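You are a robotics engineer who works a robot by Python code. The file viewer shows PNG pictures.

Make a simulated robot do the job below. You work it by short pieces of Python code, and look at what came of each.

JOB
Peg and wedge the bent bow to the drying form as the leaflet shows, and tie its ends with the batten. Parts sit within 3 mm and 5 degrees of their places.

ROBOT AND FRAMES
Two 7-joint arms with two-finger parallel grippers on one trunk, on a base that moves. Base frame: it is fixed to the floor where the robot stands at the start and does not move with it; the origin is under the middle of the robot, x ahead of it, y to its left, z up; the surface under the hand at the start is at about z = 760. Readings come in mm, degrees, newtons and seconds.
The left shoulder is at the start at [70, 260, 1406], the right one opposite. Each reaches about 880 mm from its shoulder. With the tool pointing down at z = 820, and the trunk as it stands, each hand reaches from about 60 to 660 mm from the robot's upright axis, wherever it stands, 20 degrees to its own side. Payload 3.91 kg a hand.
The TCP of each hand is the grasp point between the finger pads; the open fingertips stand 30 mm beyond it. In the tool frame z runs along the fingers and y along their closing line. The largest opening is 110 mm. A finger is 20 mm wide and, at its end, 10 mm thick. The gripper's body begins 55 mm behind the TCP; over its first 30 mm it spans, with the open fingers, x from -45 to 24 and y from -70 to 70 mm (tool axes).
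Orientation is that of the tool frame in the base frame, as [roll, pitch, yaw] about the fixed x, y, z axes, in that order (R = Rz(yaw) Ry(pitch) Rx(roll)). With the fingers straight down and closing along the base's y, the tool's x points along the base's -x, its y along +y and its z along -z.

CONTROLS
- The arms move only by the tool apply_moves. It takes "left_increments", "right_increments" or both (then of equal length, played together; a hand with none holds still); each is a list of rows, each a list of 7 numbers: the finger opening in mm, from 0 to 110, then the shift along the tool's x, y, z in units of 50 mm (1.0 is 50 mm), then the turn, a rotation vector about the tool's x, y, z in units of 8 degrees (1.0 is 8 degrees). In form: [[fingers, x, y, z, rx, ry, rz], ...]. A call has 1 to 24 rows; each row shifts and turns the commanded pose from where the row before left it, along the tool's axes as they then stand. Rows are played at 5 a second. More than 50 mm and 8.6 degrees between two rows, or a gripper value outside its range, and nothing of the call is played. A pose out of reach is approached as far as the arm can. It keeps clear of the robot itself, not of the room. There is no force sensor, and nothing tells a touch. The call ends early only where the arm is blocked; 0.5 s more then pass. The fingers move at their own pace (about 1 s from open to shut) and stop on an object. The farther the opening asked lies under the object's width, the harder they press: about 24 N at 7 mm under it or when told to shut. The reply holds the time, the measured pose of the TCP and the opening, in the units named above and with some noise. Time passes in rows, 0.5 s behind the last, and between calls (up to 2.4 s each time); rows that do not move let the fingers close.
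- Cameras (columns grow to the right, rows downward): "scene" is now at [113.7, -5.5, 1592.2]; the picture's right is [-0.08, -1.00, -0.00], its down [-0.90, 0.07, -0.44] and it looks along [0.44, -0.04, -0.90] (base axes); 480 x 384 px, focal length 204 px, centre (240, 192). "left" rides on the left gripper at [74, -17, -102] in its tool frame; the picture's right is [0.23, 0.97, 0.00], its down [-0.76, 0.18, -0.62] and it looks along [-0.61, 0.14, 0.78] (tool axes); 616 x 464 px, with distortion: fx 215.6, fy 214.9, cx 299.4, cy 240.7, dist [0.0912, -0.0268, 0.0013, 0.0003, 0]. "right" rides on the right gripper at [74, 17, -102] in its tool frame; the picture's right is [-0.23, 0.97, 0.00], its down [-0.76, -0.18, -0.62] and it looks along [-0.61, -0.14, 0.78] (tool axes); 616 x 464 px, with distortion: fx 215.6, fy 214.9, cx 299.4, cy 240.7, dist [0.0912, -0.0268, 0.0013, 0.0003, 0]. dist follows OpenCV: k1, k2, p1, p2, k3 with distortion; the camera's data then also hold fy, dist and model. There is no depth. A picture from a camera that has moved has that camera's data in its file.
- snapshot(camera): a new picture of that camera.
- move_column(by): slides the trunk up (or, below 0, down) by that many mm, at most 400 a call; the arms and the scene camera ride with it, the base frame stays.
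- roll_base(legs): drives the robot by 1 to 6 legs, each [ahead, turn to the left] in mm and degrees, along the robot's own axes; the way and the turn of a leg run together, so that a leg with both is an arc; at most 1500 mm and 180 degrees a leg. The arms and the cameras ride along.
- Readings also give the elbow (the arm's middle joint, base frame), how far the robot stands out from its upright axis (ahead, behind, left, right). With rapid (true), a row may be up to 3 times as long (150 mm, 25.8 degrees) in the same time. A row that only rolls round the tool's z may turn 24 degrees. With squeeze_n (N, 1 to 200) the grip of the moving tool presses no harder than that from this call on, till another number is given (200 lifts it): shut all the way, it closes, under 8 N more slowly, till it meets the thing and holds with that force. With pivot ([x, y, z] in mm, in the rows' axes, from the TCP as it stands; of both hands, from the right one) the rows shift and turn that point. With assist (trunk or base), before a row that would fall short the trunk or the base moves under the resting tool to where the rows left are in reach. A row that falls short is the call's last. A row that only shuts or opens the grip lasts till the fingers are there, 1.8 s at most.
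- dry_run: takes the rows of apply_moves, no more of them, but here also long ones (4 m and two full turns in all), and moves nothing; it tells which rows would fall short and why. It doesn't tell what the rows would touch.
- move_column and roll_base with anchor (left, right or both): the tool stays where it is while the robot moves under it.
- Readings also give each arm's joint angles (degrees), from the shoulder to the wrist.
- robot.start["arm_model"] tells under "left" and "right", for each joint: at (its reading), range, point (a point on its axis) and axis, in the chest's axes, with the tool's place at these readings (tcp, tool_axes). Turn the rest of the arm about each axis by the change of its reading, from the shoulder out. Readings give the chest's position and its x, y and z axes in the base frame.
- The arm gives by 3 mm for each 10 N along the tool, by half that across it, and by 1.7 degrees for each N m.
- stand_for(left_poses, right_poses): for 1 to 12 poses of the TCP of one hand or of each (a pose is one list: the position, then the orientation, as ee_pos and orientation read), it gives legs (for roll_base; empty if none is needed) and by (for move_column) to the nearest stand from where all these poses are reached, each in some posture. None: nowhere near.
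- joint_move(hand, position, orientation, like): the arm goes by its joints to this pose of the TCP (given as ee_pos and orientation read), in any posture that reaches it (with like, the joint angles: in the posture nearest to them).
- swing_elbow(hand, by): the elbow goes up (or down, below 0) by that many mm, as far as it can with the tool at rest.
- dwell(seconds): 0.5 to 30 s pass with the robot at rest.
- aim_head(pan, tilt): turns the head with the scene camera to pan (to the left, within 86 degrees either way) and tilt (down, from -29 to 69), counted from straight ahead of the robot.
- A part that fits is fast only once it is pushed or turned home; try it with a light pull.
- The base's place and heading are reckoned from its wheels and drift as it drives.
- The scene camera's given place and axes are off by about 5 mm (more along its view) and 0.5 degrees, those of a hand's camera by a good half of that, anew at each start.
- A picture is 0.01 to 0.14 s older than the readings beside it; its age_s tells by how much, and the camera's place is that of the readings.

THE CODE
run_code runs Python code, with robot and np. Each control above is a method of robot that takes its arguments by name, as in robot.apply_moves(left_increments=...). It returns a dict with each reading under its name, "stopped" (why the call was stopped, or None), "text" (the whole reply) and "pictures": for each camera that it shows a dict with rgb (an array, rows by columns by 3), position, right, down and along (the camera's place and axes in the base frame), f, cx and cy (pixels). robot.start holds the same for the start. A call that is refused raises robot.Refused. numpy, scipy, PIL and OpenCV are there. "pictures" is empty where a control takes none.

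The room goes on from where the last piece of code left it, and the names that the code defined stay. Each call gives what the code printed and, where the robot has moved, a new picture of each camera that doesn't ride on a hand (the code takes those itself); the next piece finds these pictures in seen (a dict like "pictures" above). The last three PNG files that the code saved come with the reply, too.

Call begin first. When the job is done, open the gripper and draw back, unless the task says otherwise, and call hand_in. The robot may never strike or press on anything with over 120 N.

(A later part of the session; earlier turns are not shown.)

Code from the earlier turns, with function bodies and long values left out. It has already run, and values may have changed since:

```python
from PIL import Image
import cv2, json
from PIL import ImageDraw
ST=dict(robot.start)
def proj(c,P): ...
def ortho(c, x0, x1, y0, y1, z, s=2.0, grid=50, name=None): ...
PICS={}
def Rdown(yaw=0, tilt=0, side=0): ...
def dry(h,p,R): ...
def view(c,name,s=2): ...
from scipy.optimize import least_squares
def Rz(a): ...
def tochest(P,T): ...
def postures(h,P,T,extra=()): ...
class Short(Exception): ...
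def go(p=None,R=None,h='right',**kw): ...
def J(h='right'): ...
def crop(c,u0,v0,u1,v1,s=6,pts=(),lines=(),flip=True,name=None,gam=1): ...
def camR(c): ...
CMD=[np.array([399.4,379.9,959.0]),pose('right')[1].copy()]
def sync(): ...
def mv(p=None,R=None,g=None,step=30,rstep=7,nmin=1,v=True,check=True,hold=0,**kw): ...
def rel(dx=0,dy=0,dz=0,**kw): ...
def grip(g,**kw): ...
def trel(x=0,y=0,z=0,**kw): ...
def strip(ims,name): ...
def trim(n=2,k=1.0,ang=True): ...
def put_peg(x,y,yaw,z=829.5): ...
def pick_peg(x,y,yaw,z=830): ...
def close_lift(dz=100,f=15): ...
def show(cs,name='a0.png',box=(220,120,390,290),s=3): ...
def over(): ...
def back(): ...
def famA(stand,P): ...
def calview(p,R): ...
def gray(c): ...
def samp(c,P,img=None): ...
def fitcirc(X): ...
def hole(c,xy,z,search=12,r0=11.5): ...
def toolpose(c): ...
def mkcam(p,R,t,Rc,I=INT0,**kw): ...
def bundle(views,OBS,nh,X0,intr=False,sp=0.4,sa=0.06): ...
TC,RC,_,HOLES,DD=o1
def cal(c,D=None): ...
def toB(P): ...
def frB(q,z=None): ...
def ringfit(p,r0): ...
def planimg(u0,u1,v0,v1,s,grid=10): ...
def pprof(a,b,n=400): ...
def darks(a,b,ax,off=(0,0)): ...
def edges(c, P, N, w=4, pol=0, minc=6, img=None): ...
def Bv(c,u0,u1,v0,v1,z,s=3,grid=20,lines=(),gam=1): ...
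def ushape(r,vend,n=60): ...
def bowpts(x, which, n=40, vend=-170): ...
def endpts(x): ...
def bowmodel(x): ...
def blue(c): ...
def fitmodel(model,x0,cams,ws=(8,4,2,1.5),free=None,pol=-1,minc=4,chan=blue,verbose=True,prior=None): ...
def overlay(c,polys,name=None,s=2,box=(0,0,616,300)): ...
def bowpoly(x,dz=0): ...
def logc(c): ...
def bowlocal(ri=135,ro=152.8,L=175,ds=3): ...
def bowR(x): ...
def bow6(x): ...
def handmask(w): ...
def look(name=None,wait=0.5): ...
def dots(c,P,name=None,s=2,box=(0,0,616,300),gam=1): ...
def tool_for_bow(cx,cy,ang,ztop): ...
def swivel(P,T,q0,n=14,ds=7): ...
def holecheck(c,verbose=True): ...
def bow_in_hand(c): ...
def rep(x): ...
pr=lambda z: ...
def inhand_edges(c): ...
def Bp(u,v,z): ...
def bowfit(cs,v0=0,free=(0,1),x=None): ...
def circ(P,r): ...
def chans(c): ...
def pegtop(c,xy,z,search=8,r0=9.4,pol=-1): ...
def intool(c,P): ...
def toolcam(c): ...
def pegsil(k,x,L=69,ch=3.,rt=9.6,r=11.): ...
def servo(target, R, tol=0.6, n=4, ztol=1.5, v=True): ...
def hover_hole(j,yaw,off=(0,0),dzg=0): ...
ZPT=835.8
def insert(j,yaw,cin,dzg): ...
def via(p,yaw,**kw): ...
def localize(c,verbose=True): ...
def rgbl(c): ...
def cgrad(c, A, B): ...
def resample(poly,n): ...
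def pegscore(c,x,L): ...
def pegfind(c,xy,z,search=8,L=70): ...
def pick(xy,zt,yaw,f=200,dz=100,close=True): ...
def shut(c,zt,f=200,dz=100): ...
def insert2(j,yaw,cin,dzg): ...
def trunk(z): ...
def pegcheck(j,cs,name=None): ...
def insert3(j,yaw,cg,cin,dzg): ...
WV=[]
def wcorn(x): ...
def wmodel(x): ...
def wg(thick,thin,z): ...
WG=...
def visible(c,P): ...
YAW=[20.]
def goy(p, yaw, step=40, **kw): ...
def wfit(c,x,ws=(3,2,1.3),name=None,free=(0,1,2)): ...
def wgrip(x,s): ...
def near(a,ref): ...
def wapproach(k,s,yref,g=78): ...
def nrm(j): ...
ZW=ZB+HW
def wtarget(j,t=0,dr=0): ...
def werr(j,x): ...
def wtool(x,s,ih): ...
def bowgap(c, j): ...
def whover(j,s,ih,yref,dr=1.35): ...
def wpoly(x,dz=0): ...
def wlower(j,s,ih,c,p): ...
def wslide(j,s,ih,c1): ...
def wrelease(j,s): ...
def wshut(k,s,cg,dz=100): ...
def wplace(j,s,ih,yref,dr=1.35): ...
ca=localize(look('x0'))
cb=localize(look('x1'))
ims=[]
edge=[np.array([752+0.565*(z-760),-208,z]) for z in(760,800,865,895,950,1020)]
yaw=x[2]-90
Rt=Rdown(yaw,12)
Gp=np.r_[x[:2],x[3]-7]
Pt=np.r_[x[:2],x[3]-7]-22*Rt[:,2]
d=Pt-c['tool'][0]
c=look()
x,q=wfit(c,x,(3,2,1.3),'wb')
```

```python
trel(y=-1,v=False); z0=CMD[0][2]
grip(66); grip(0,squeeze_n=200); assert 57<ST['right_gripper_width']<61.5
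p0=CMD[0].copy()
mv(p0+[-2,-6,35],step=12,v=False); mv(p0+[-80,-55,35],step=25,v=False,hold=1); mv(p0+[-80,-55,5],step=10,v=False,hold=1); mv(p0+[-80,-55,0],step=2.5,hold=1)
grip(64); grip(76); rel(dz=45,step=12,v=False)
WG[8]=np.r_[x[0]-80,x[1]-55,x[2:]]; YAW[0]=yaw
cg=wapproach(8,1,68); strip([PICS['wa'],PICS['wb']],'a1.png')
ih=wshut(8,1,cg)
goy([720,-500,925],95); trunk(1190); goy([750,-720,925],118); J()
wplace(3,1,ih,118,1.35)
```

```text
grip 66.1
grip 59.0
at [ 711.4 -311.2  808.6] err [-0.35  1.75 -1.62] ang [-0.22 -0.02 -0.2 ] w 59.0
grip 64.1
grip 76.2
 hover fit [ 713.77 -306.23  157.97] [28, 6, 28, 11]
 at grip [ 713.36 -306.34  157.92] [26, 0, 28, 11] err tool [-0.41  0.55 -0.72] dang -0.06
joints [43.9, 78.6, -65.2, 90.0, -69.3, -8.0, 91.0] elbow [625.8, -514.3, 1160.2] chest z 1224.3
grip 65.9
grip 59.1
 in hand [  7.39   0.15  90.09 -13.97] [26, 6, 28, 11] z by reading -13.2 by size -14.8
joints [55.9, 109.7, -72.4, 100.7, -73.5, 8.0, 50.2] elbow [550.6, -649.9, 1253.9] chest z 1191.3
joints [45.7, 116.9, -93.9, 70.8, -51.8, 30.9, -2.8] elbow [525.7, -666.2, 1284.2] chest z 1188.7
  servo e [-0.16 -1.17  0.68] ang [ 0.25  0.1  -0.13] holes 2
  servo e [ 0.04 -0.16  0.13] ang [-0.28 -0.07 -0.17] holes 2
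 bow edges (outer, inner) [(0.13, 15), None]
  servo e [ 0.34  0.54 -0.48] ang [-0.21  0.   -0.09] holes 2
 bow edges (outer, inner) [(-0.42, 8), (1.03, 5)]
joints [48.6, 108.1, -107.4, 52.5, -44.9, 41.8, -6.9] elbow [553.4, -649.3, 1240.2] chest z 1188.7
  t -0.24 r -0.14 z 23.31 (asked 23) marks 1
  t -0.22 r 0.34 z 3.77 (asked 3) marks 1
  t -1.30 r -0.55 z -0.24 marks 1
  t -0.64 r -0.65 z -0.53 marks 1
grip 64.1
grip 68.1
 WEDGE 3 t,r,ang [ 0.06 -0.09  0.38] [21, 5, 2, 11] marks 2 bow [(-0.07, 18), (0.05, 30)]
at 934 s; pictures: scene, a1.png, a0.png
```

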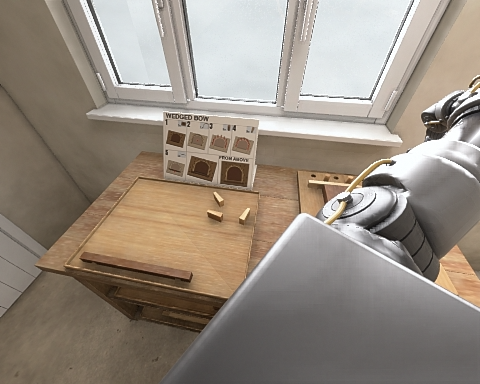

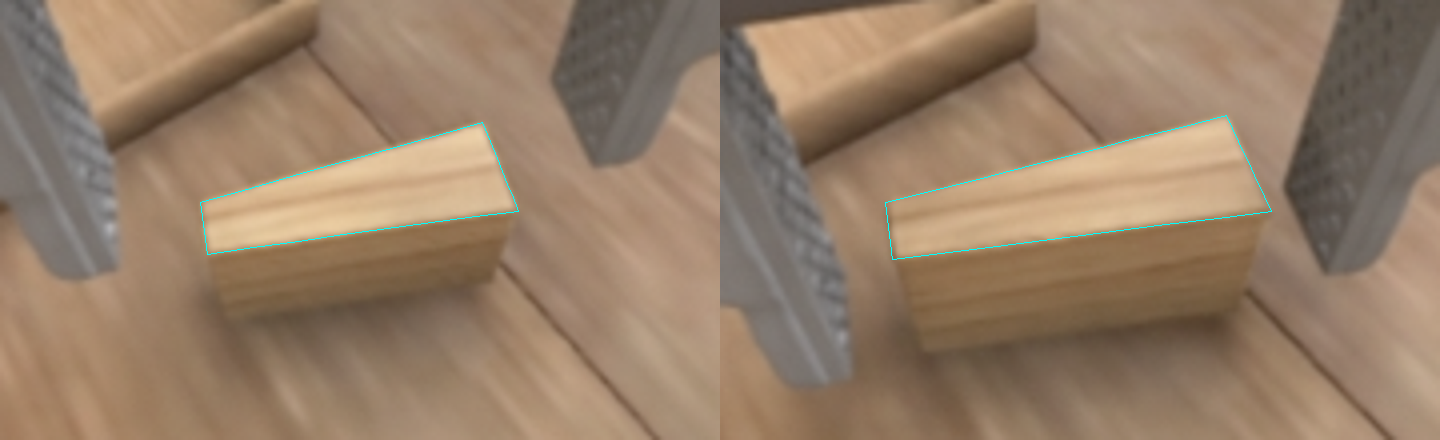

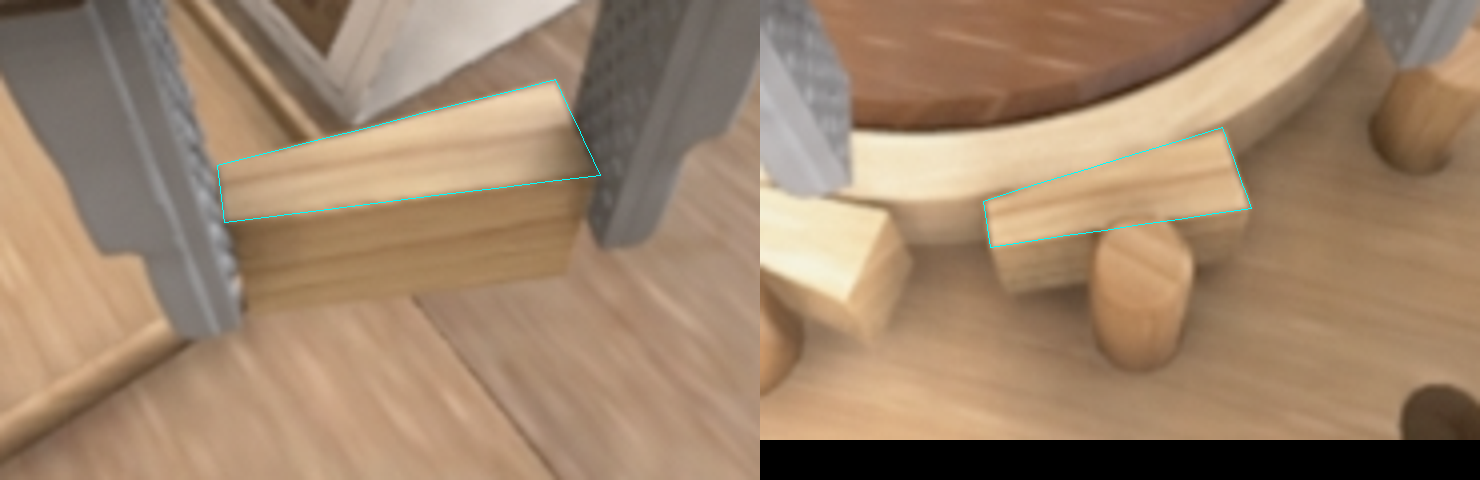

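```python
goy([720,-500,925],90); trunk(1230); goy([630,-260,915],73); J()
cg=wapproach(2,-1,73); strip([PICS['wa'],PICS['wb']],'a1.png')
ih=wshut(2,-1,cg)
goy([720,-420,925],40); goy([770,-600,925],0); trunk(1190)
wplace(2,-1,ih,-32,1.35)
```

```text
joints [50.2, 108.6, -77.1, 100.3, -62.7, 7.0, 55.6] elbow [560.3, -642.4, 1296.3] chest z 1229.0
joints [71.0, 77.7, -79.6, 113.4, -84.1, -6.7, 113.2] elbow [637.7, -487.4, 1210.8] chest z 1240.4
 hover fit [ 594.97 -206.67  -17.29] [28, 6, 27, 11]
 at grip [ 595.49 -206.72  -16.95] [27, 4, 28, 11] err tool [-0.54  0.02  0.19] dang 0.75
joints [74.4, 65.1, -101.2, 106.5, -67.3, -13.4, 118.1] elbow [641.1, -412.4, 1174.7] chest z 1231.0
grip 66.1
grip 59.2
 in hand [ -5.73   0.   -89.41 -14.62] [27, 4, 28, 11] z by reading -14.1 by size -15.1
joints [70.0, 110.0, -83.6, 76.2, -79.4, 9.5, 118.9] elbow [543.2, -665.1, 1229.4] chest z 1192.7
  servo e [0.44 0.18 1.56] ang [-0.1  -0.08  0.1 ] holes 2
  servo e [0.26 0.45 0.2 ] ang [-0.01 -0.14  0.15] holes 2
 bow edges (outer, inner) [(-0.17, 30), (0.34, 30)]
  servo e [-1.22 -0.09  0.31] ang [-0.11 -0.14  0.1 ] holes 2
  servo e [ 0.88  0.06 -0.78] ang [-0.14 -0.11 -0.05] holes 2
  servo e [ 0.34  0.38 -0.69] ang [ 0.31  0.44 -0.  ] holes 2
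  servo e [-0.93 -0.76  1.55] ang [-0.04 -0.17  0.  ] holes 2
 bow edges (outer, inner) [(-0.08, 30), (0.58, 30)]
joints [41.4, 95.5, -84.3, 34.1, -66.6, 37.0, 129.8] elbow [596.8, -591.7, 1199.6] chest z 1192.3
  t -0.69 r 0.57 z 24.38 (asked 23) marks 2
  t -0.86 r 0.29 z 3.34 (asked 3) marks 2
  t -0.90 r 0.53 z 1.24 marks 2
  t -0.60 r 0.49 z 0.50 marks 2
grip 63.3
grip 67.9
 WEDGE 2 t,r,ang [-0.2  -0.3   0.37] [28, 6, 28, 11] marks 4 bow [(0.07, 30), (0.47, 30)]
at 968 s; pictures: scene, a1.png, a0.png
```

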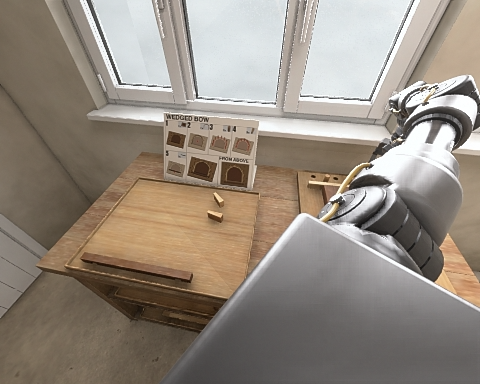

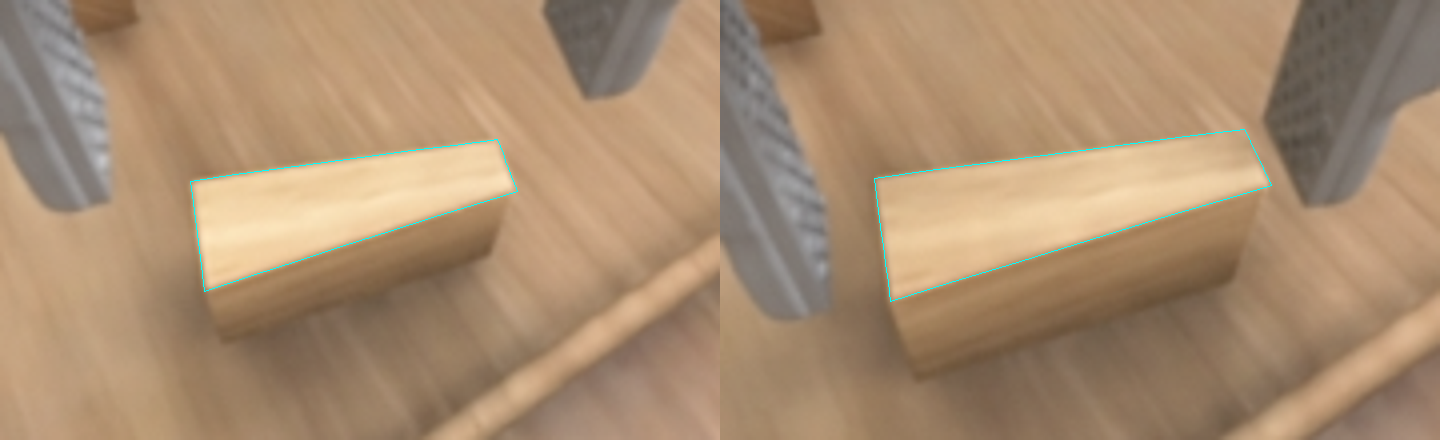

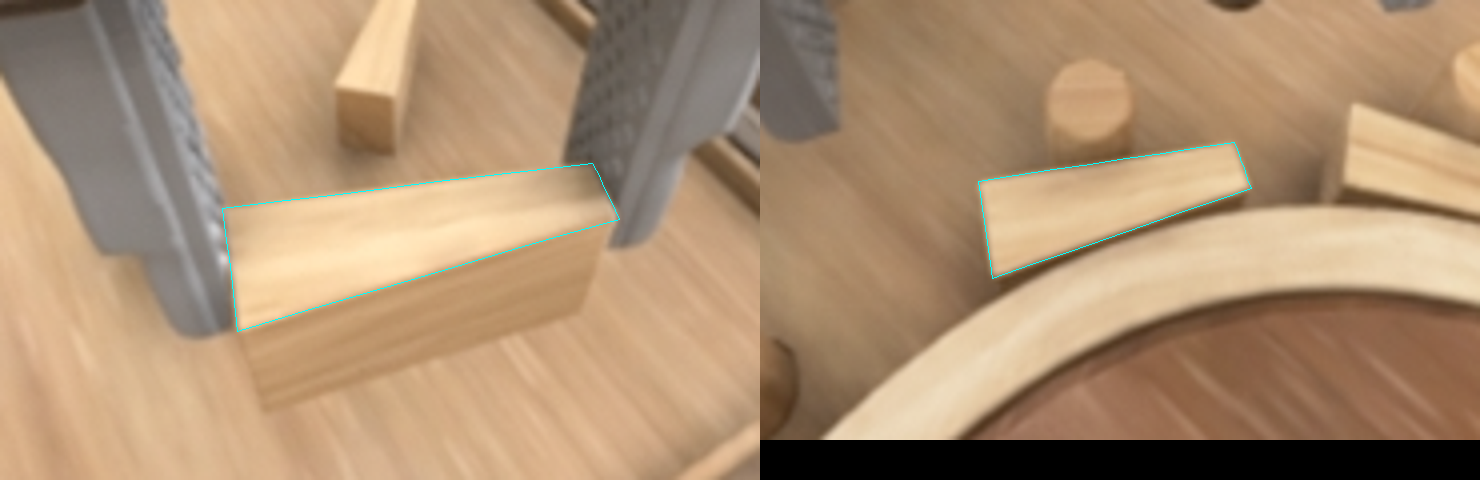

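```python
goy([740,-500,925],40); trunk(1235); goy([640,-200,915],140); J()
cg=wapproach(3,-1,169); strip([PICS['wa'],PICS['wb']],'a1.png')
ih=wshut(3,-1,cg)
goy([700,-350,925],70); goy([780,-560,925],0); trunk(1195)
wplace(1,-1,ih,-2,1.55)
```

```text
joints [37.0, 106.8, -69.4, 95.1, -57.9, 10.5, 104.9] elbow [571.6, -622.0, 1306.3] chest z 1234.4
joints [83.2, 69.2, -92.1, 104.9, -82.4, -4.3, 46.5] elbow [645.6, -430.7, 1217.1] chest z 1235.8
 hover fit [575.81 -93.44  79.65] [27, 1, 28, 11]
 at grip [577.41 -93.7   79.46] [27, 6, 27, 0] err tool [0.24 1.04 0.11] dang 0.16
joints [84.8, 47.4, -113.5, 96.0, -62.9, -6.1, 29.5] elbow [628.2, -288.8, 1192.0] chest z 1228.2
grip 66.0
grip 59.0
 in hand [ -6.61  -0.24 -89.82 -14.37] [28, 0, 28, 11] z by reading -14.4 by size -16.6
joints [74.2, 105.2, -82.3, 75.6, -83.7, 5.7, 121.8] elbow [559.5, -641.7, 1219.7] chest z 1193.6
  servo e [-0.36 -0.05 -1.46] ang [-0.16  0.02  0.28] holes 3
 bow edges (outer, inner) [(0.1, 31), (0.68, 31)]
  servo e [-0.16 -0.12  0.84] ang [-0.12 -0.01  0.26] holes 3
 bow edges (outer, inner) [(-0.11, 30), (0.71, 31)]
joints [43.2, 94.6, -70.9, 45.9, -71.8, 21.5, 108.6] elbow [602.2, -585.1, 1209.0] chest z 1201.6
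  t 0.09 r 0.77 z 23.63 (asked 23) marks 4
  t 0.26 r 0.23 z 3.06 (asked 3) marks 5
  t -1.88 r -0.13 z -0.26 marks 4
  t -0.41 r -0.31 z -0.01 marks 4
grip 64.0
grip 68.2
 WEDGE 1 t,r,ang [ 0.16  0.41 -0.87] [28, 6, 27, 11] marks 6 bow [(0.25, 31), (0.77, 31)]
at 1005 s; pictures: scene, a1.png, a0.png
```

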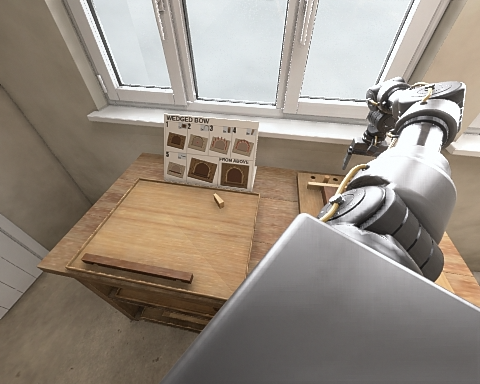

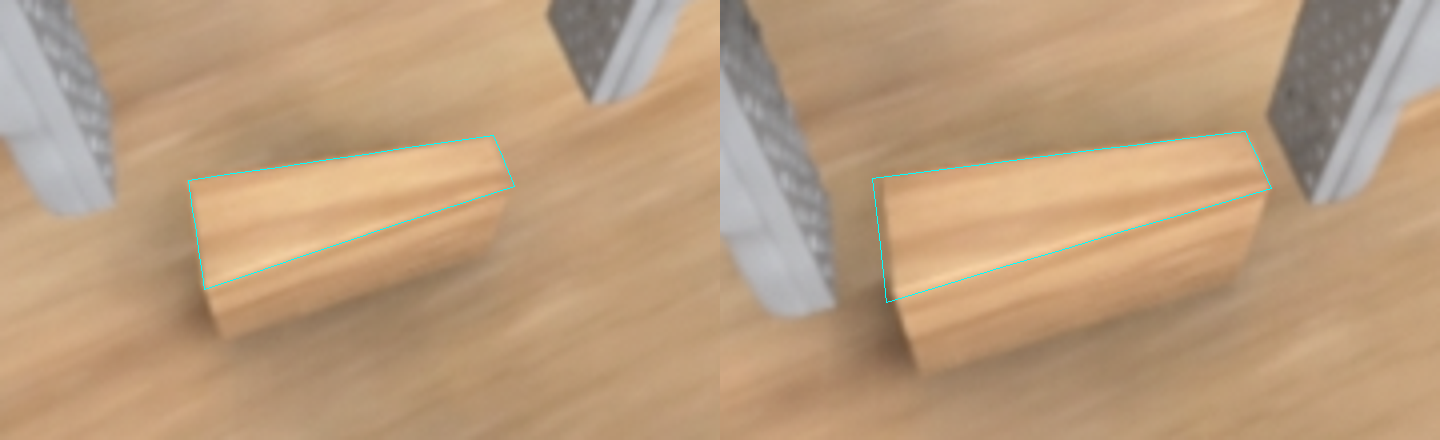

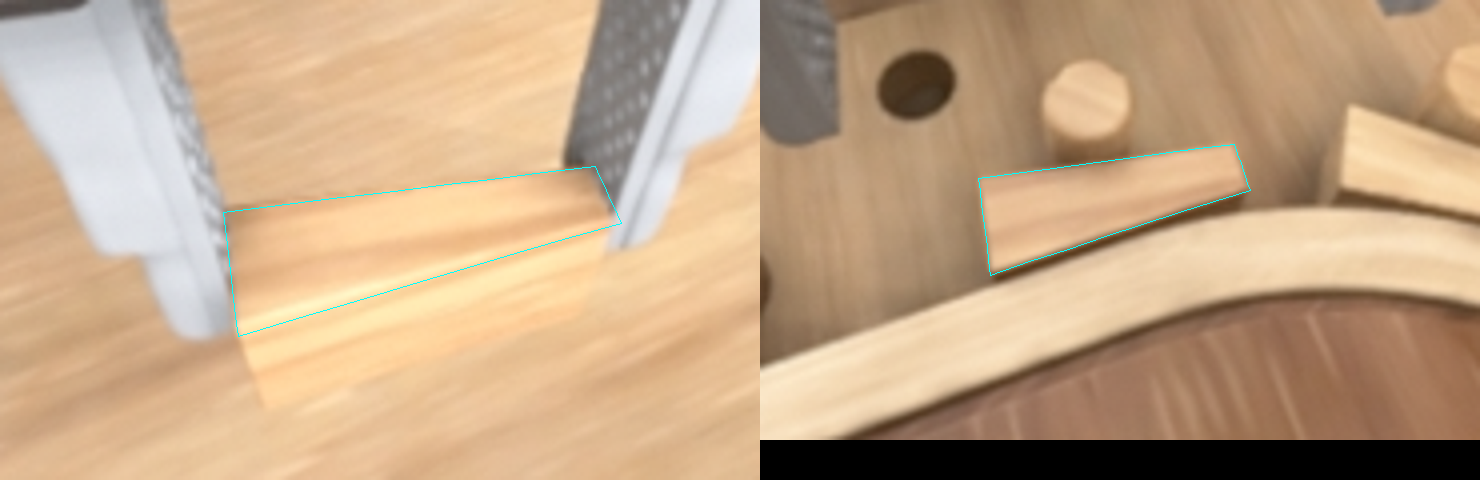

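```python
goy([740,-440,925],40); trunk(1235); goy([660,-170,915],125); J()
cg=wapproach(7,-1,135); strip([PICS['wa'],PICS['wb']],'a1.png')
ih=wshut(7,-1,cg)
goy([700,-330,925],70); goy([780,-480,925],0); trunk(1205)
wplace(0,-1,ih,-2,1.7)
```

```text
joints [34.8, 101.1, -57.6, 96.1, -66.9, 6.8, 110.6] elbow [589.0, -601.7, 1280.9] chest z 1230.1
joints [93.8, 64.1, -106.4, 97.7, -76.9, 0.0, 59.2] elbow [648.0, -395.5, 1234.0] chest z 1231.1
 hover fit [661.9  -81.13  45.12] [26, 6, 28, 6]
 at grip [661.3  -81.96  45.05] [24, 4, 28, 8] err tool [ 0.41 -0.44  0.13] dang -0.09
joints [85.2, 45.6, -115.9, 75.9, -60.9, 3.2, 47.9] elbow [625.9, -281.5, 1194.2] chest z 1232.0
grip 66.0
grip 58.7
 in hand [ -6.22  -0.42 -89.98 -15.2 ] [26, 4, 27, 9] z by reading -14.5 by size -15.9
joints [73.9, 98.7, -80.9, 81.0, -83.7, 3.4, 133.7] elbow [588.4, -610.0, 1220.8] chest z 1206.1
  servo e [ 0.89 -0.19  0.49] ang [ 0.05  0.05 -0.02] holes 1
 bow edges (outer, inner) [(0.56, 30), (1.01, 30)]
  servo e [ 0.43 -1.56 -0.28] ang [ 0.08  0.04 -0.04] holes 2
  servo e [0.06 0.08 0.2 ] ang [ 0.13  0.09 -0.08] holes 2
 bow edges (outer, inner) [(0.26, 30), (0.9, 30)]
joints [61.2, 91.4, -76.0, 57.6, -77.8, 8.3, 120.2] elbow [608.9, -571.6, 1204.2] chest z 1204.5
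  t 0.52 r -0.07 z 22.02 (asked 23) marks 2
  t -0.21 r -0.79 z 1.75 (asked 3) marks 1
  t -0.52 r 0.62 z 0.14 marks 1
grip 64.0
grip 68.0
 WEDGE 0 t,r,ang [ 0.33 -0.14 -0.13] [28, 6, 28, 11] marks 4 bow [(-0.27, 30), (0.46, 30)]
at 1038 s; pictures: scene, a1.png, a0.png
```

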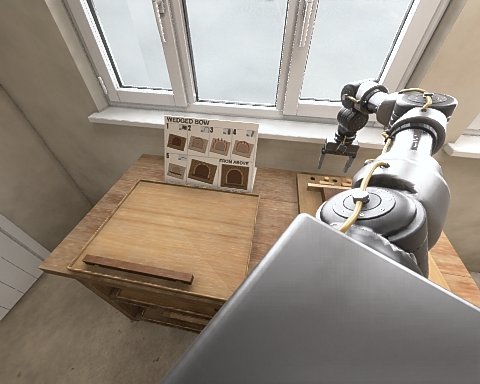

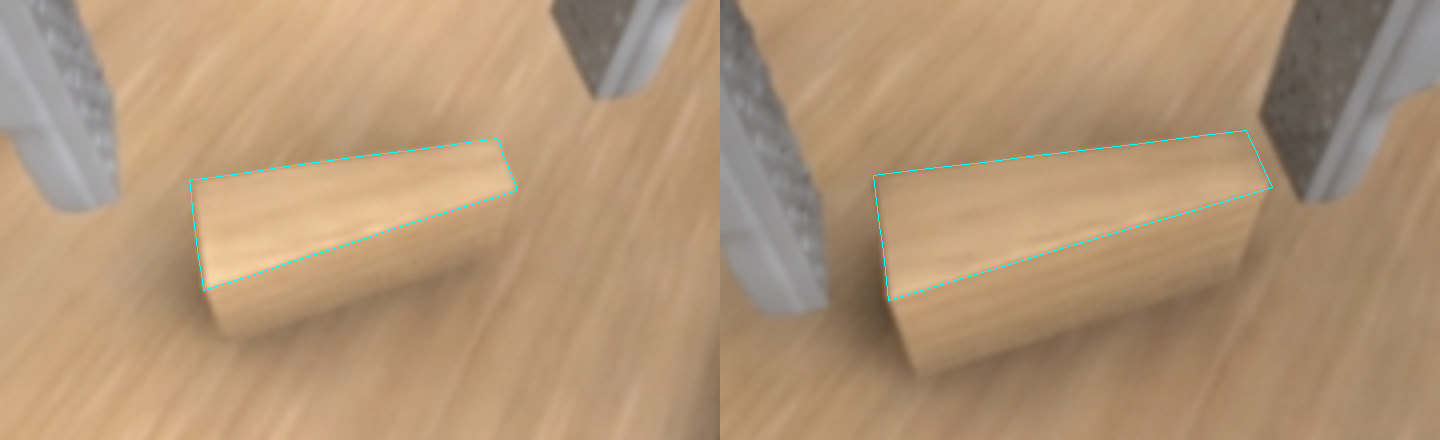

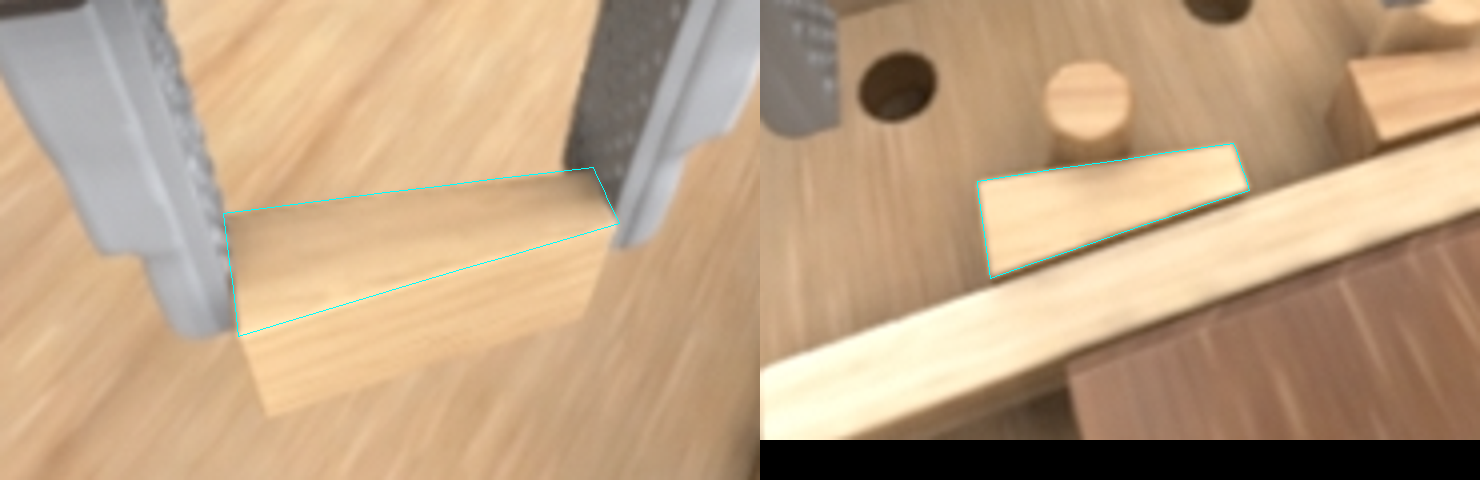

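```python
goy([700,-480,980],60); trunk(1290); goy([655,-450,1000],92); J(); la=localize(look('l0'))
goy([650,-430,960],180); lb=localize(look('l1'))
XBOW=bowfit([la,lb],0,(0,1,2,3))
goy([520,-150,950],180); goy([420,-40,850],180); J(); b1=look('bt1')
mv([385,-45,835],Rdown(180,20),v=False,hold=1); J(); b2=look('bt2')
goy([400,40,900],180); goy([370,100,960],130); J(); b3=look('bt3')
view(b2,'a0.png'); ortho(b3,260,420,-130,330,792,3,name='a1.png'); view(la,'a2.png')
```

```text
joints [42.0, 108.1, -72.5, 106.1, -58.5, 4.9, 93.1] elbow [562.6, -633.8, 1363.0] chest z 1290.5
joints [40.1, 110.3, -66.9, 118.3, -60.8, 2.4, 70.7] elbow [559.4, -635.2, 1378.8] chest z 1290.5
 marks ['p0', 9, 10, 14] shift [-0.74 -0.43  0.53 -0.02  0.   -0.01] res 0.89
 marks [14] shift [-0.42  0.19  0.41  0.    0.03 -0.01] res 0.14
  bow in board frame [0.61 0.83] dang -0.23 z 821.3 tilt [0. 0.]
joints [76.5, 29.7, -107.6, 100.2, -67.8, -15.6, 40.1] elbow [569.6, -193.1, 1211.0] chest z 1298.7
joints [70.3, 34.9, -102.5, 95.9, -57.6, -0.7, 28.3] elbow [582.0, -233.2, 1179.5] chest z 1298.7
joints [92.1, 10.2, -109.8, 81.0, -70.9, 5.1, 92.2] elbow [485.1, -95.6, 1302.9] chest z 1297.4
at 1059 s; pictures: scene, a0.png, a1.png, a2.png
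```

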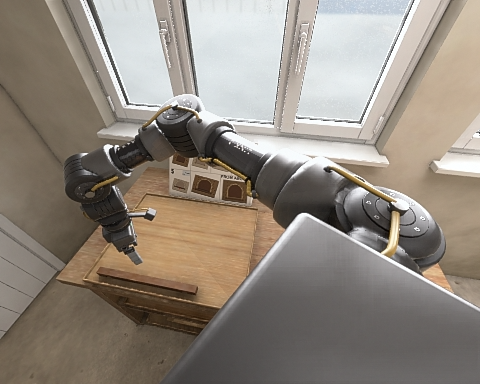

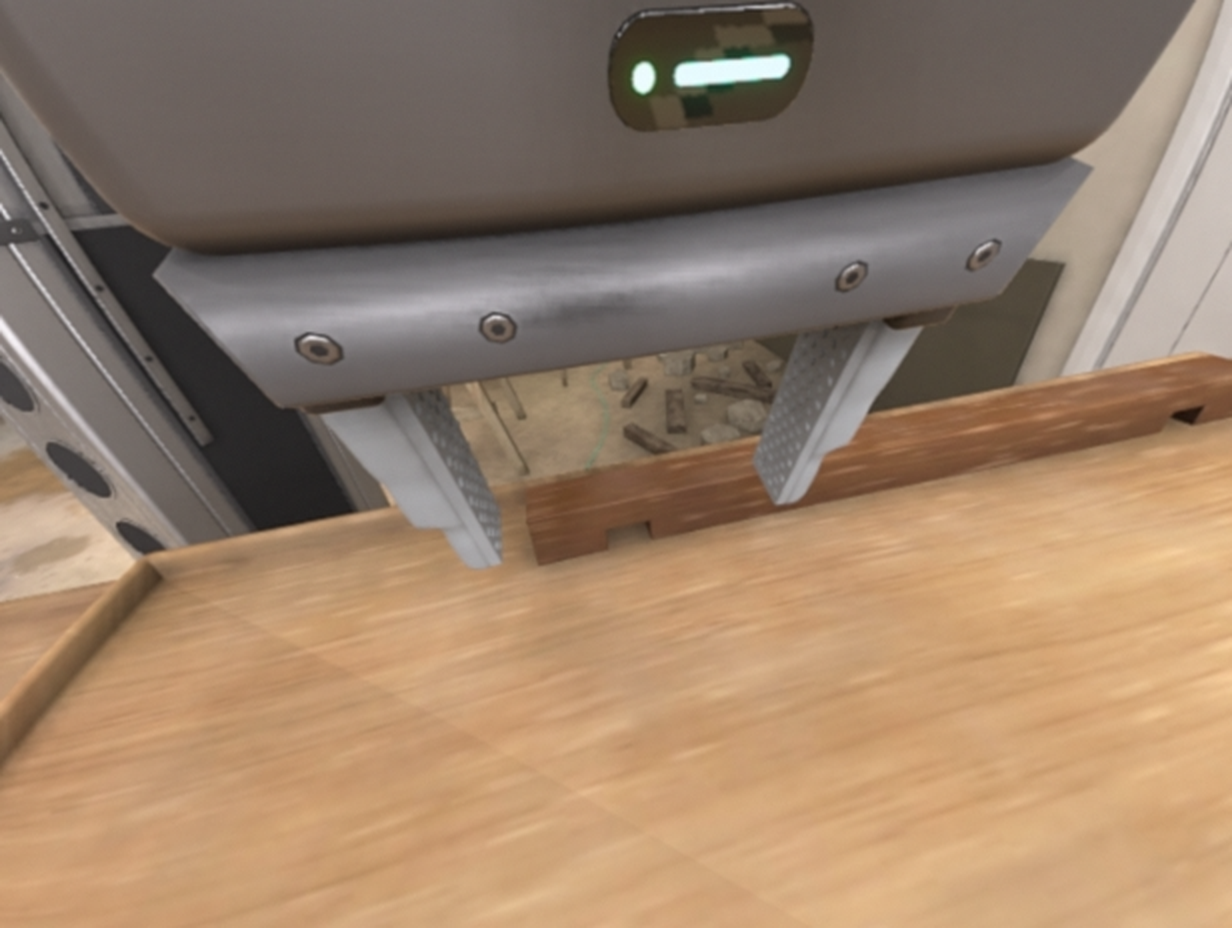

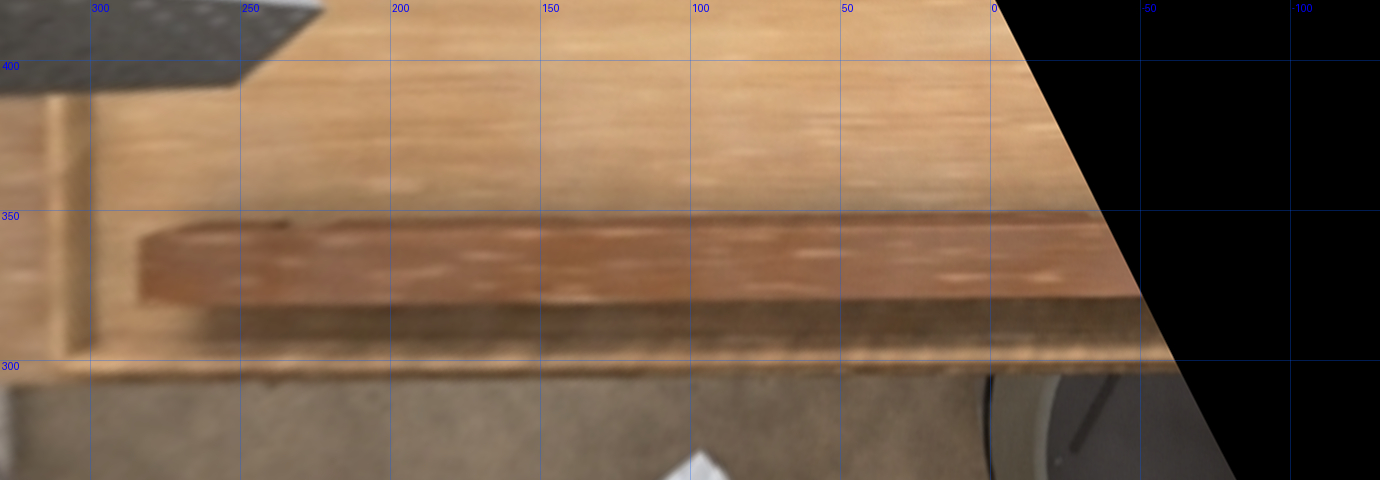

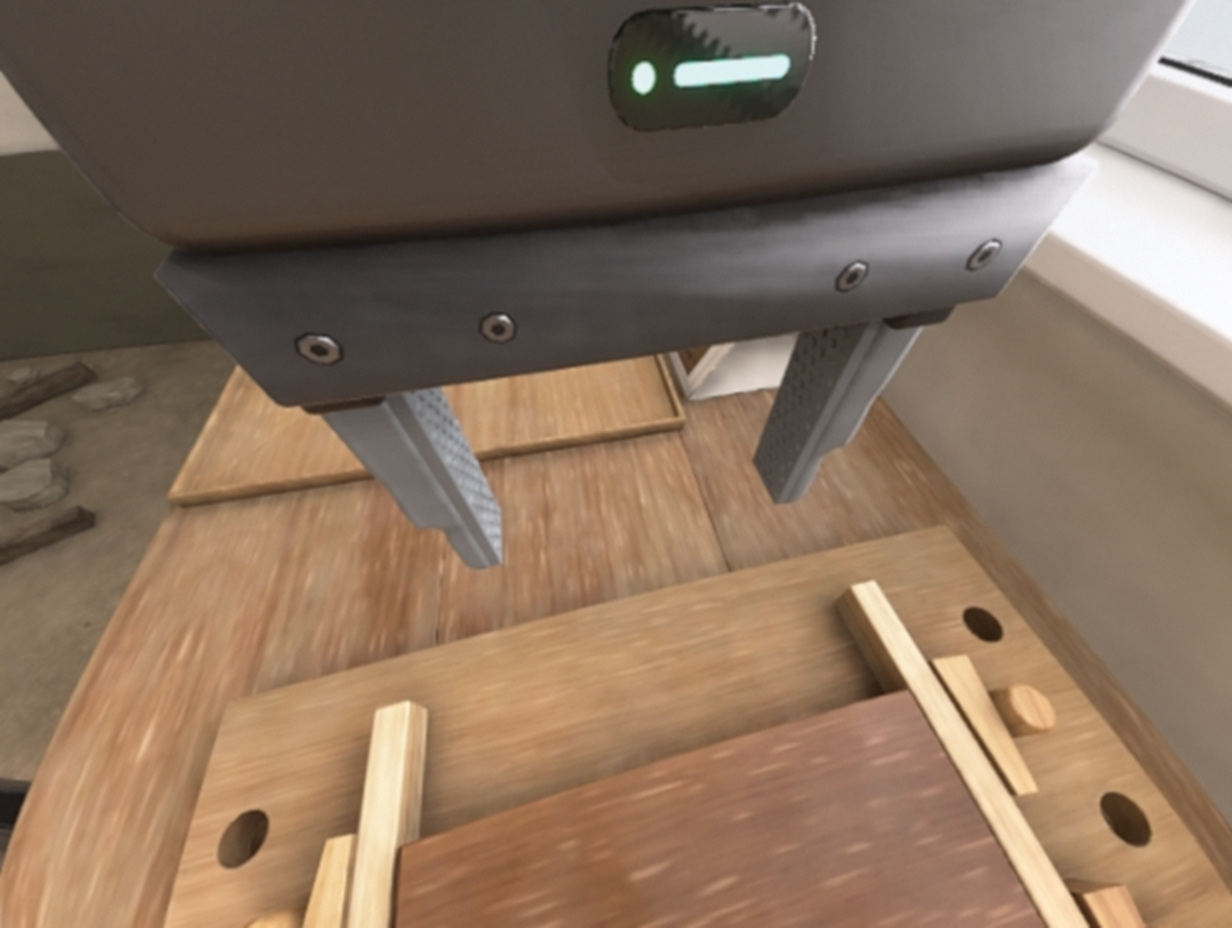

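```python
def planeview(c,O,A,B,a0,a1,b0,b1,s,grid=10,gam=.8):
    W=int((a1-a0)*s);H=int((b1-b0)*s); AA,BB=np.meshgrid(a0+(np.arange(W)+.5)/s,b1-(np.arange(H)+.5)/s)
    uv=proj(c,np.array(O)+AA.reshape(-1,1)*np.array(A)+BB.reshape(-1,1)*np.array(B)).reshape(H,W,2).astype(np.float32)
    im=cv2.remap(c['rgb'],uv[...,0],uv[...,1],cv2.INTER_CUBIC); I=Image.fromarray((255*(im/255.)**gam).astype(np.uint8)); d=ImageDraw.Draw(I,'RGBA')
    for u in np.arange(np.ceil(a0/grid)*grid,a1,grid): d.line([((u-a0)*s,0),((u-a0)*s,H)],fill=(0,90,255,50)); d.text(((u-a0)*s+1,1),str(int(u)),fill=(0,0,255,255))
    for v in np.arange(np.ceil(b0/grid)*grid,b1,grid): d.line([(0,(b1-v)*s),(W,(b1-v)*s)],fill=(0,90,255,50)); d.text((1,(b1-v)*s),str(int(v)),fill=(0,0,255,255))
    return I
goy([335,-40,900],90); J(); b4=look('bt4')
goy([335,130,900],90); J(); b5=look('bt5')
goy([345,170,930],90); J(); b6=look('bt6')
def vstack(ims,name):
    W=max(i.width for i in ims); O=Image.new('RGB',(W,sum(i.height for i in ims))); y=0
    for i in ims: O.paste(i,(0,y)); y+=i.height
    O.save(name)
vstack([planeview(c,(347,0,0),(0,1,0),(0,0,1),-100,0,755,805,10) for c in(b1,b2)],'a0.png')
vstack([planeview(c,(0,0,794),(0,1,0),(1,0,0),-110,310,295,365,3.4) for c in(b1,b3,b4,b5,b6)],'a1.png')
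```

```text
joints [85.1, 20.1, -110.0, 113.9, -71.6, -13.1, 153.1] elbow [533.7, -139.2, 1244.1] chest z 1288.9
joints [85.7, 1.8, -110.2, 67.5, -69.4, 3.6, 128.2] elbow [434.1, -70.7, 1250.6] chest z 1289.2
joints [88.2, -3.7, -111.7, 53.7, -71.1, 11.1, 120.7] elbow [403.9, -52.4, 1266.8] chest z 1289.2
at 1064 s; pictures: scene, a0.png, a1.png
```

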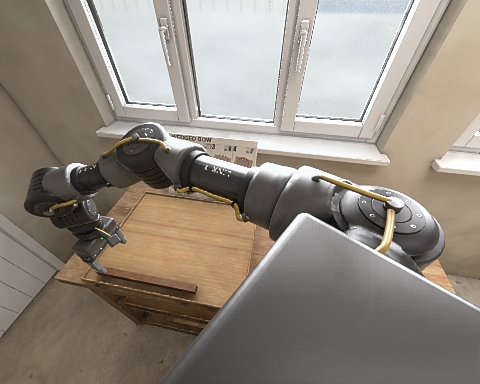

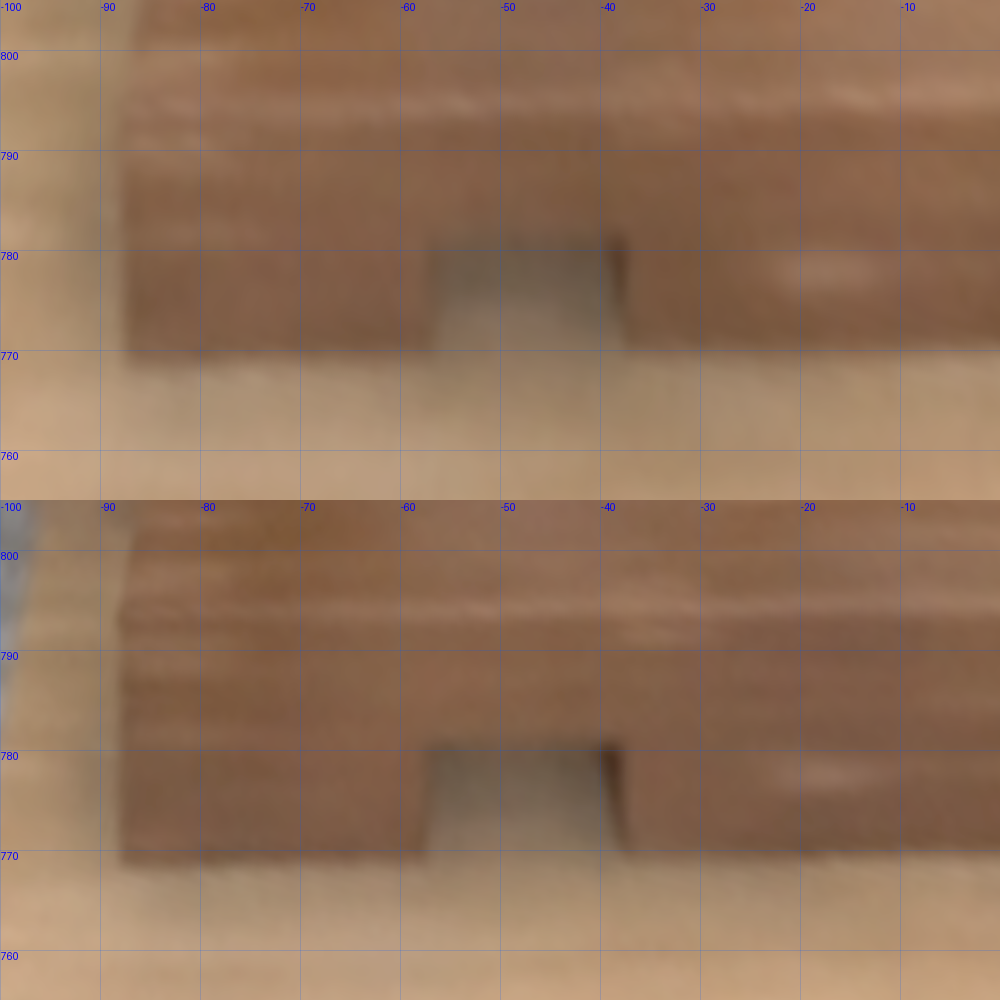

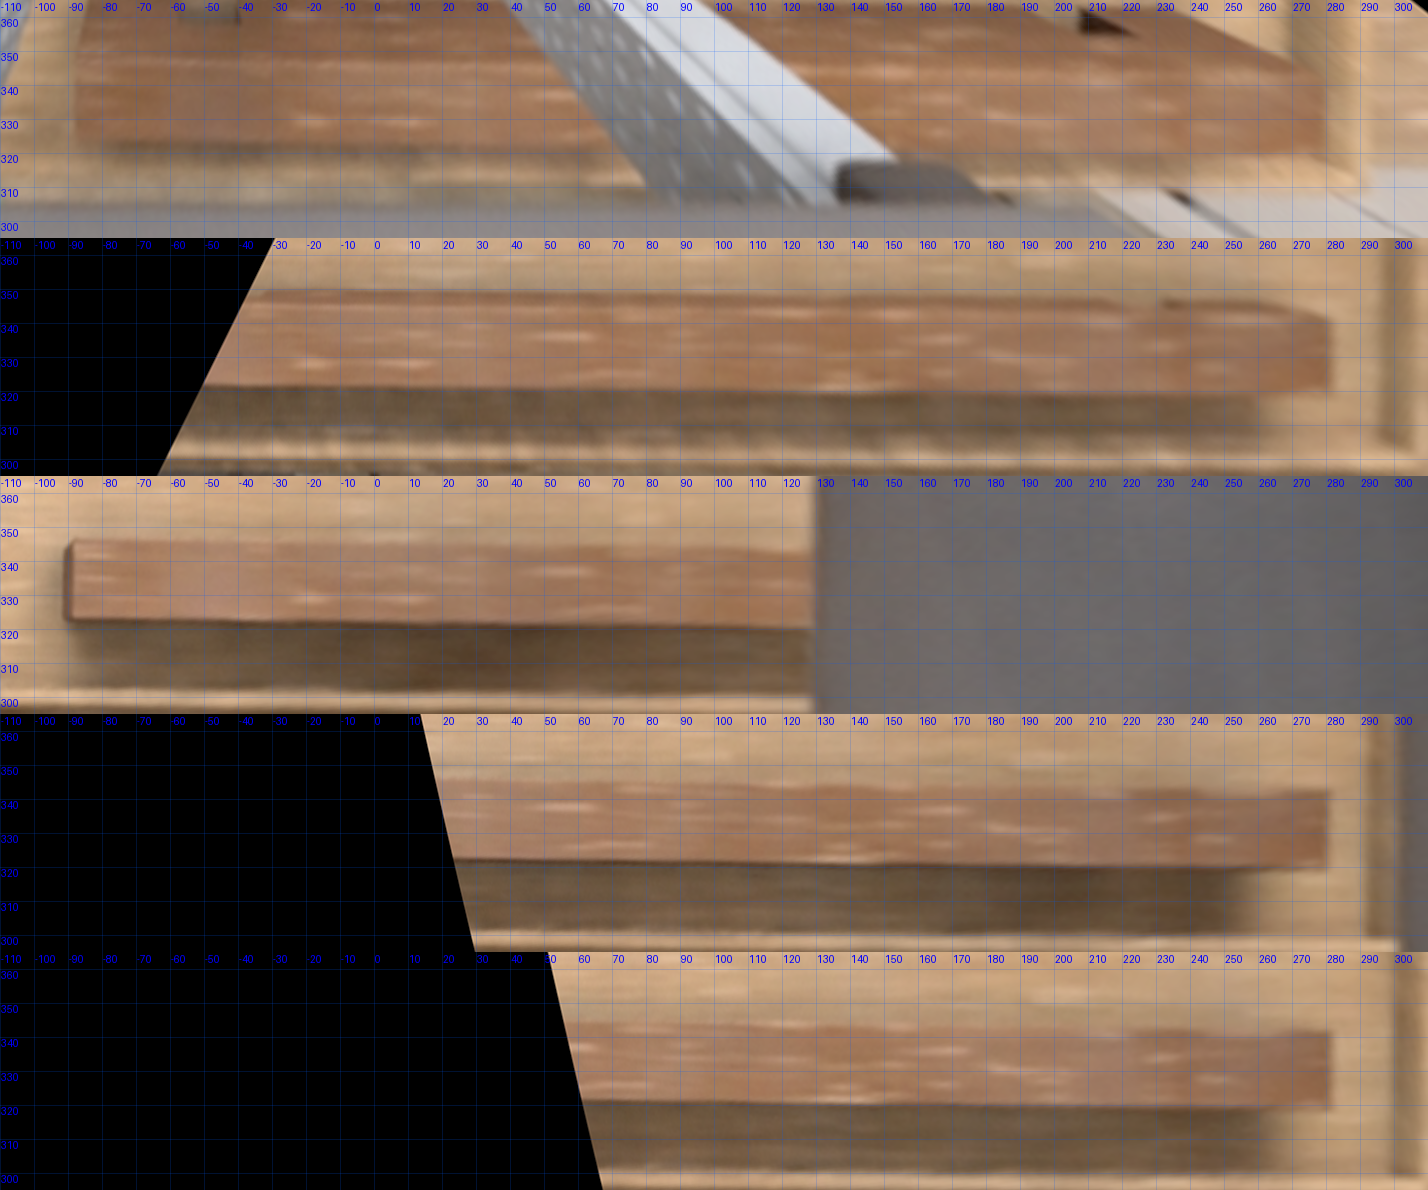

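```python
def redc(c):
    if 'redc' not in c:
        L=np.log(cv2.GaussianBlur(c['rgb'].astype(np.float32),(0,0),0.5)+5); c['redc']=400*(L[...,0]-L[...,1])
    return c['redc']
def batmodel(x,sides=(1,-1),ends=(1,-1)):
    # cx,cy,axis angle,ztop,L,W
    a=Rz(x[2])[:,0]; b=Rz(x[2])[:,1]; O=np.r_[x[:2],x[3]]; P=[];N=[]
    ts=np.linspace(-x[4]/2+4,x[4]/2-4,90); ws=np.linspace(-9,9,19)
    for s in sides: P.append(O+ts[:,None]*a+s*x[5]/2*b); N.append(np.tile(s*b,(90,1)))
    for s in ends: P.append(O+ws[:,None]*b+s*x[4]/2*a); N.append(np.tile(s*a,(19,1)))
    return np.vstack(P),np.vstack(N)
def batfit(cs,x0,free,chan=redc,pol=-1,ws=(3,2,1.5),minc=3):
    x=np.array(x0,float)
    for w in ws:
        P,N=batmodel(x); data=[]
        for c in cs:
            t,ok,b=edges(c,P,N,w,pol,minc,chan(c)); uv=np.clip(np.nan_to_num(proj(c,P)).round().astype(int),0,[615,463]); ok&=~c['mask'][uv[:,1],uv[:,0]]
            ok&=((P-c['position'])*N).sum(1)>-4   # only edges that are silhouettes
            data.append((c,ok,P+t[:,None]*N-c['position']))
        def f(y):
            z=x.copy(); z[free]=y; P,N=batmodel(z); r=[]
            for c,ok,D in data:
                s=(P[ok,2]-c['position'][2])/D[ok,2]; r.append(((c['position']+D[ok]*s[:,None]-P[ok])*N[ok]).sum(1))
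            return np.concatenate(r)
        s=least_squares(f,x[free],loss='cauchy',f_scale=.3); x[free]=s.x
    print('batten',x,'n',[(int(ok[:180].sum()),int(ok[180:199].sum()),int(ok[199:].sum())) for _,ok,_ in data],'med %.2f'%np.median(abs(s.fun))); return x
xB=batfit([b1,b2,b3,b4,b5,b6],[332.5,96,90.6,792.5,370,24],[0,1,2,3,4,5])
xB2=batfit([b1,b2,b3,b4,b5,b6],xB*[1,1,1,1,0,1]+[0,0,0,0,370,0],[0,1,2,3,5])
def batpoly(x):
    a=Rz(x[2])[:,0]; b=Rz(x[2])[:,1]; O=np.r_[x[:2],x[3]]; C=[O+s*x[4]/2*a+t*x[5]/2*b for s,t in((1,1),(1,-1),(-1,-1),(-1,1))]
    return np.vstack([np.linspace(C[i],C[(i+1)%4],30) for i in range(4)])
ims=[]
for c,sg in((b1,-1),(b4,-1),(b5,1),(b6,1)):
    u,v=proj(c,np.r_[xB[:2],xB[3]]+sg*185*Rz(xB[2])[:,0])[0].astype(int); pl=batpoly(xB); uv=proj(c,pl); uv=uv[(np.abs(uv-[u,v])<150).all(1)]
    ims.append(crop(c,u-25,max(v-25,0),u+25,v+25,7,pts=uv,gam=.8))
strip(ims,'a0.png')
```

```text
batten [331.57  97.32  90.55 792.12 371.33  25.94] n [(60, 19, 19), (72, 4, 19), (71, 19, 0), (52, 0, 0), (64, 19, 0), (104, 19, 0)] med 0.30
batten [331.7   97.13  90.57 792.61 370.    25.53] n [(62, 19, 19), (71, 4, 19), (70, 19, 0), (52, 0, 0), (64, 19, 0), (108, 19, 0)] med 0.33
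at 1064 s; pictures: a0.png
```

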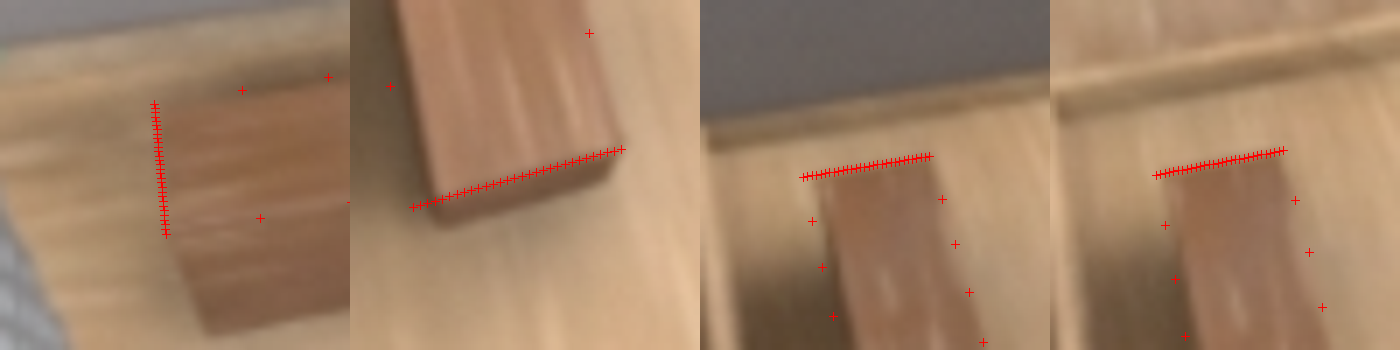

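```python
XB=np.array([331.8,96.8,90.56,792.3,370,24]); GB=np.r_[XB[:2],805.3]
goy(GB+[0,0,70],90.56,g=34); goy(GB+[0,0,40],90.56,step=15,hold=1); goy(GB+[0,0,24],90.56,step=8,hold=1); trim(2); J()
def batlat(c,x):
    # lateral place and angle of the batten's top from its two long edges (brightness steps)
    P,N=batmodel(x,ends=()); t,ok,b=edges(c,P,N,3,0,2.5,logc(c)); uv=np.clip(np.nan_to_num(proj(c,P)).round().astype(int),0,[615,463]); ok&=~c['mask'][uv[:,1],uv[:,0]]
    s=(P-np.r_[x[:2],x[3]])@Rz(x[2])[:,0]; out=[]
    for sg,m in((1,np.arange(180)<90),(-1,np.arange(180)>=90)):
        m=m&ok; r=least_squares(lambda y:y[0]+y[1]*s[m]/100-sg*t[m],[0,0],loss='cauchy',f_scale=.2); out.append((round(r.x[0],2),round(np.degrees(r.x[1]/100),2),int(m.sum())))
    return out
c=look('bg0'); print(batlat(c,XB),c['tool'][0]-GB)
crop(c,180,0,440,290,3,pts=proj(c,batpoly(XB)),name='a0.png',gam=.8)
```

```text
joints [78.6, 3.6, -113.6, 69.6, -63.2, -2.3, 128.3] elbow [441.5, -83.7, 1202.4] chest z 1291.1
[(np.float64(-0.81), np.float64(0.16), 45), (np.float64(0.11), np.float64(0.19), 46)] [-3.2  -2.74 27.25]
at 1068 s; pictures: scene, a0.png
```

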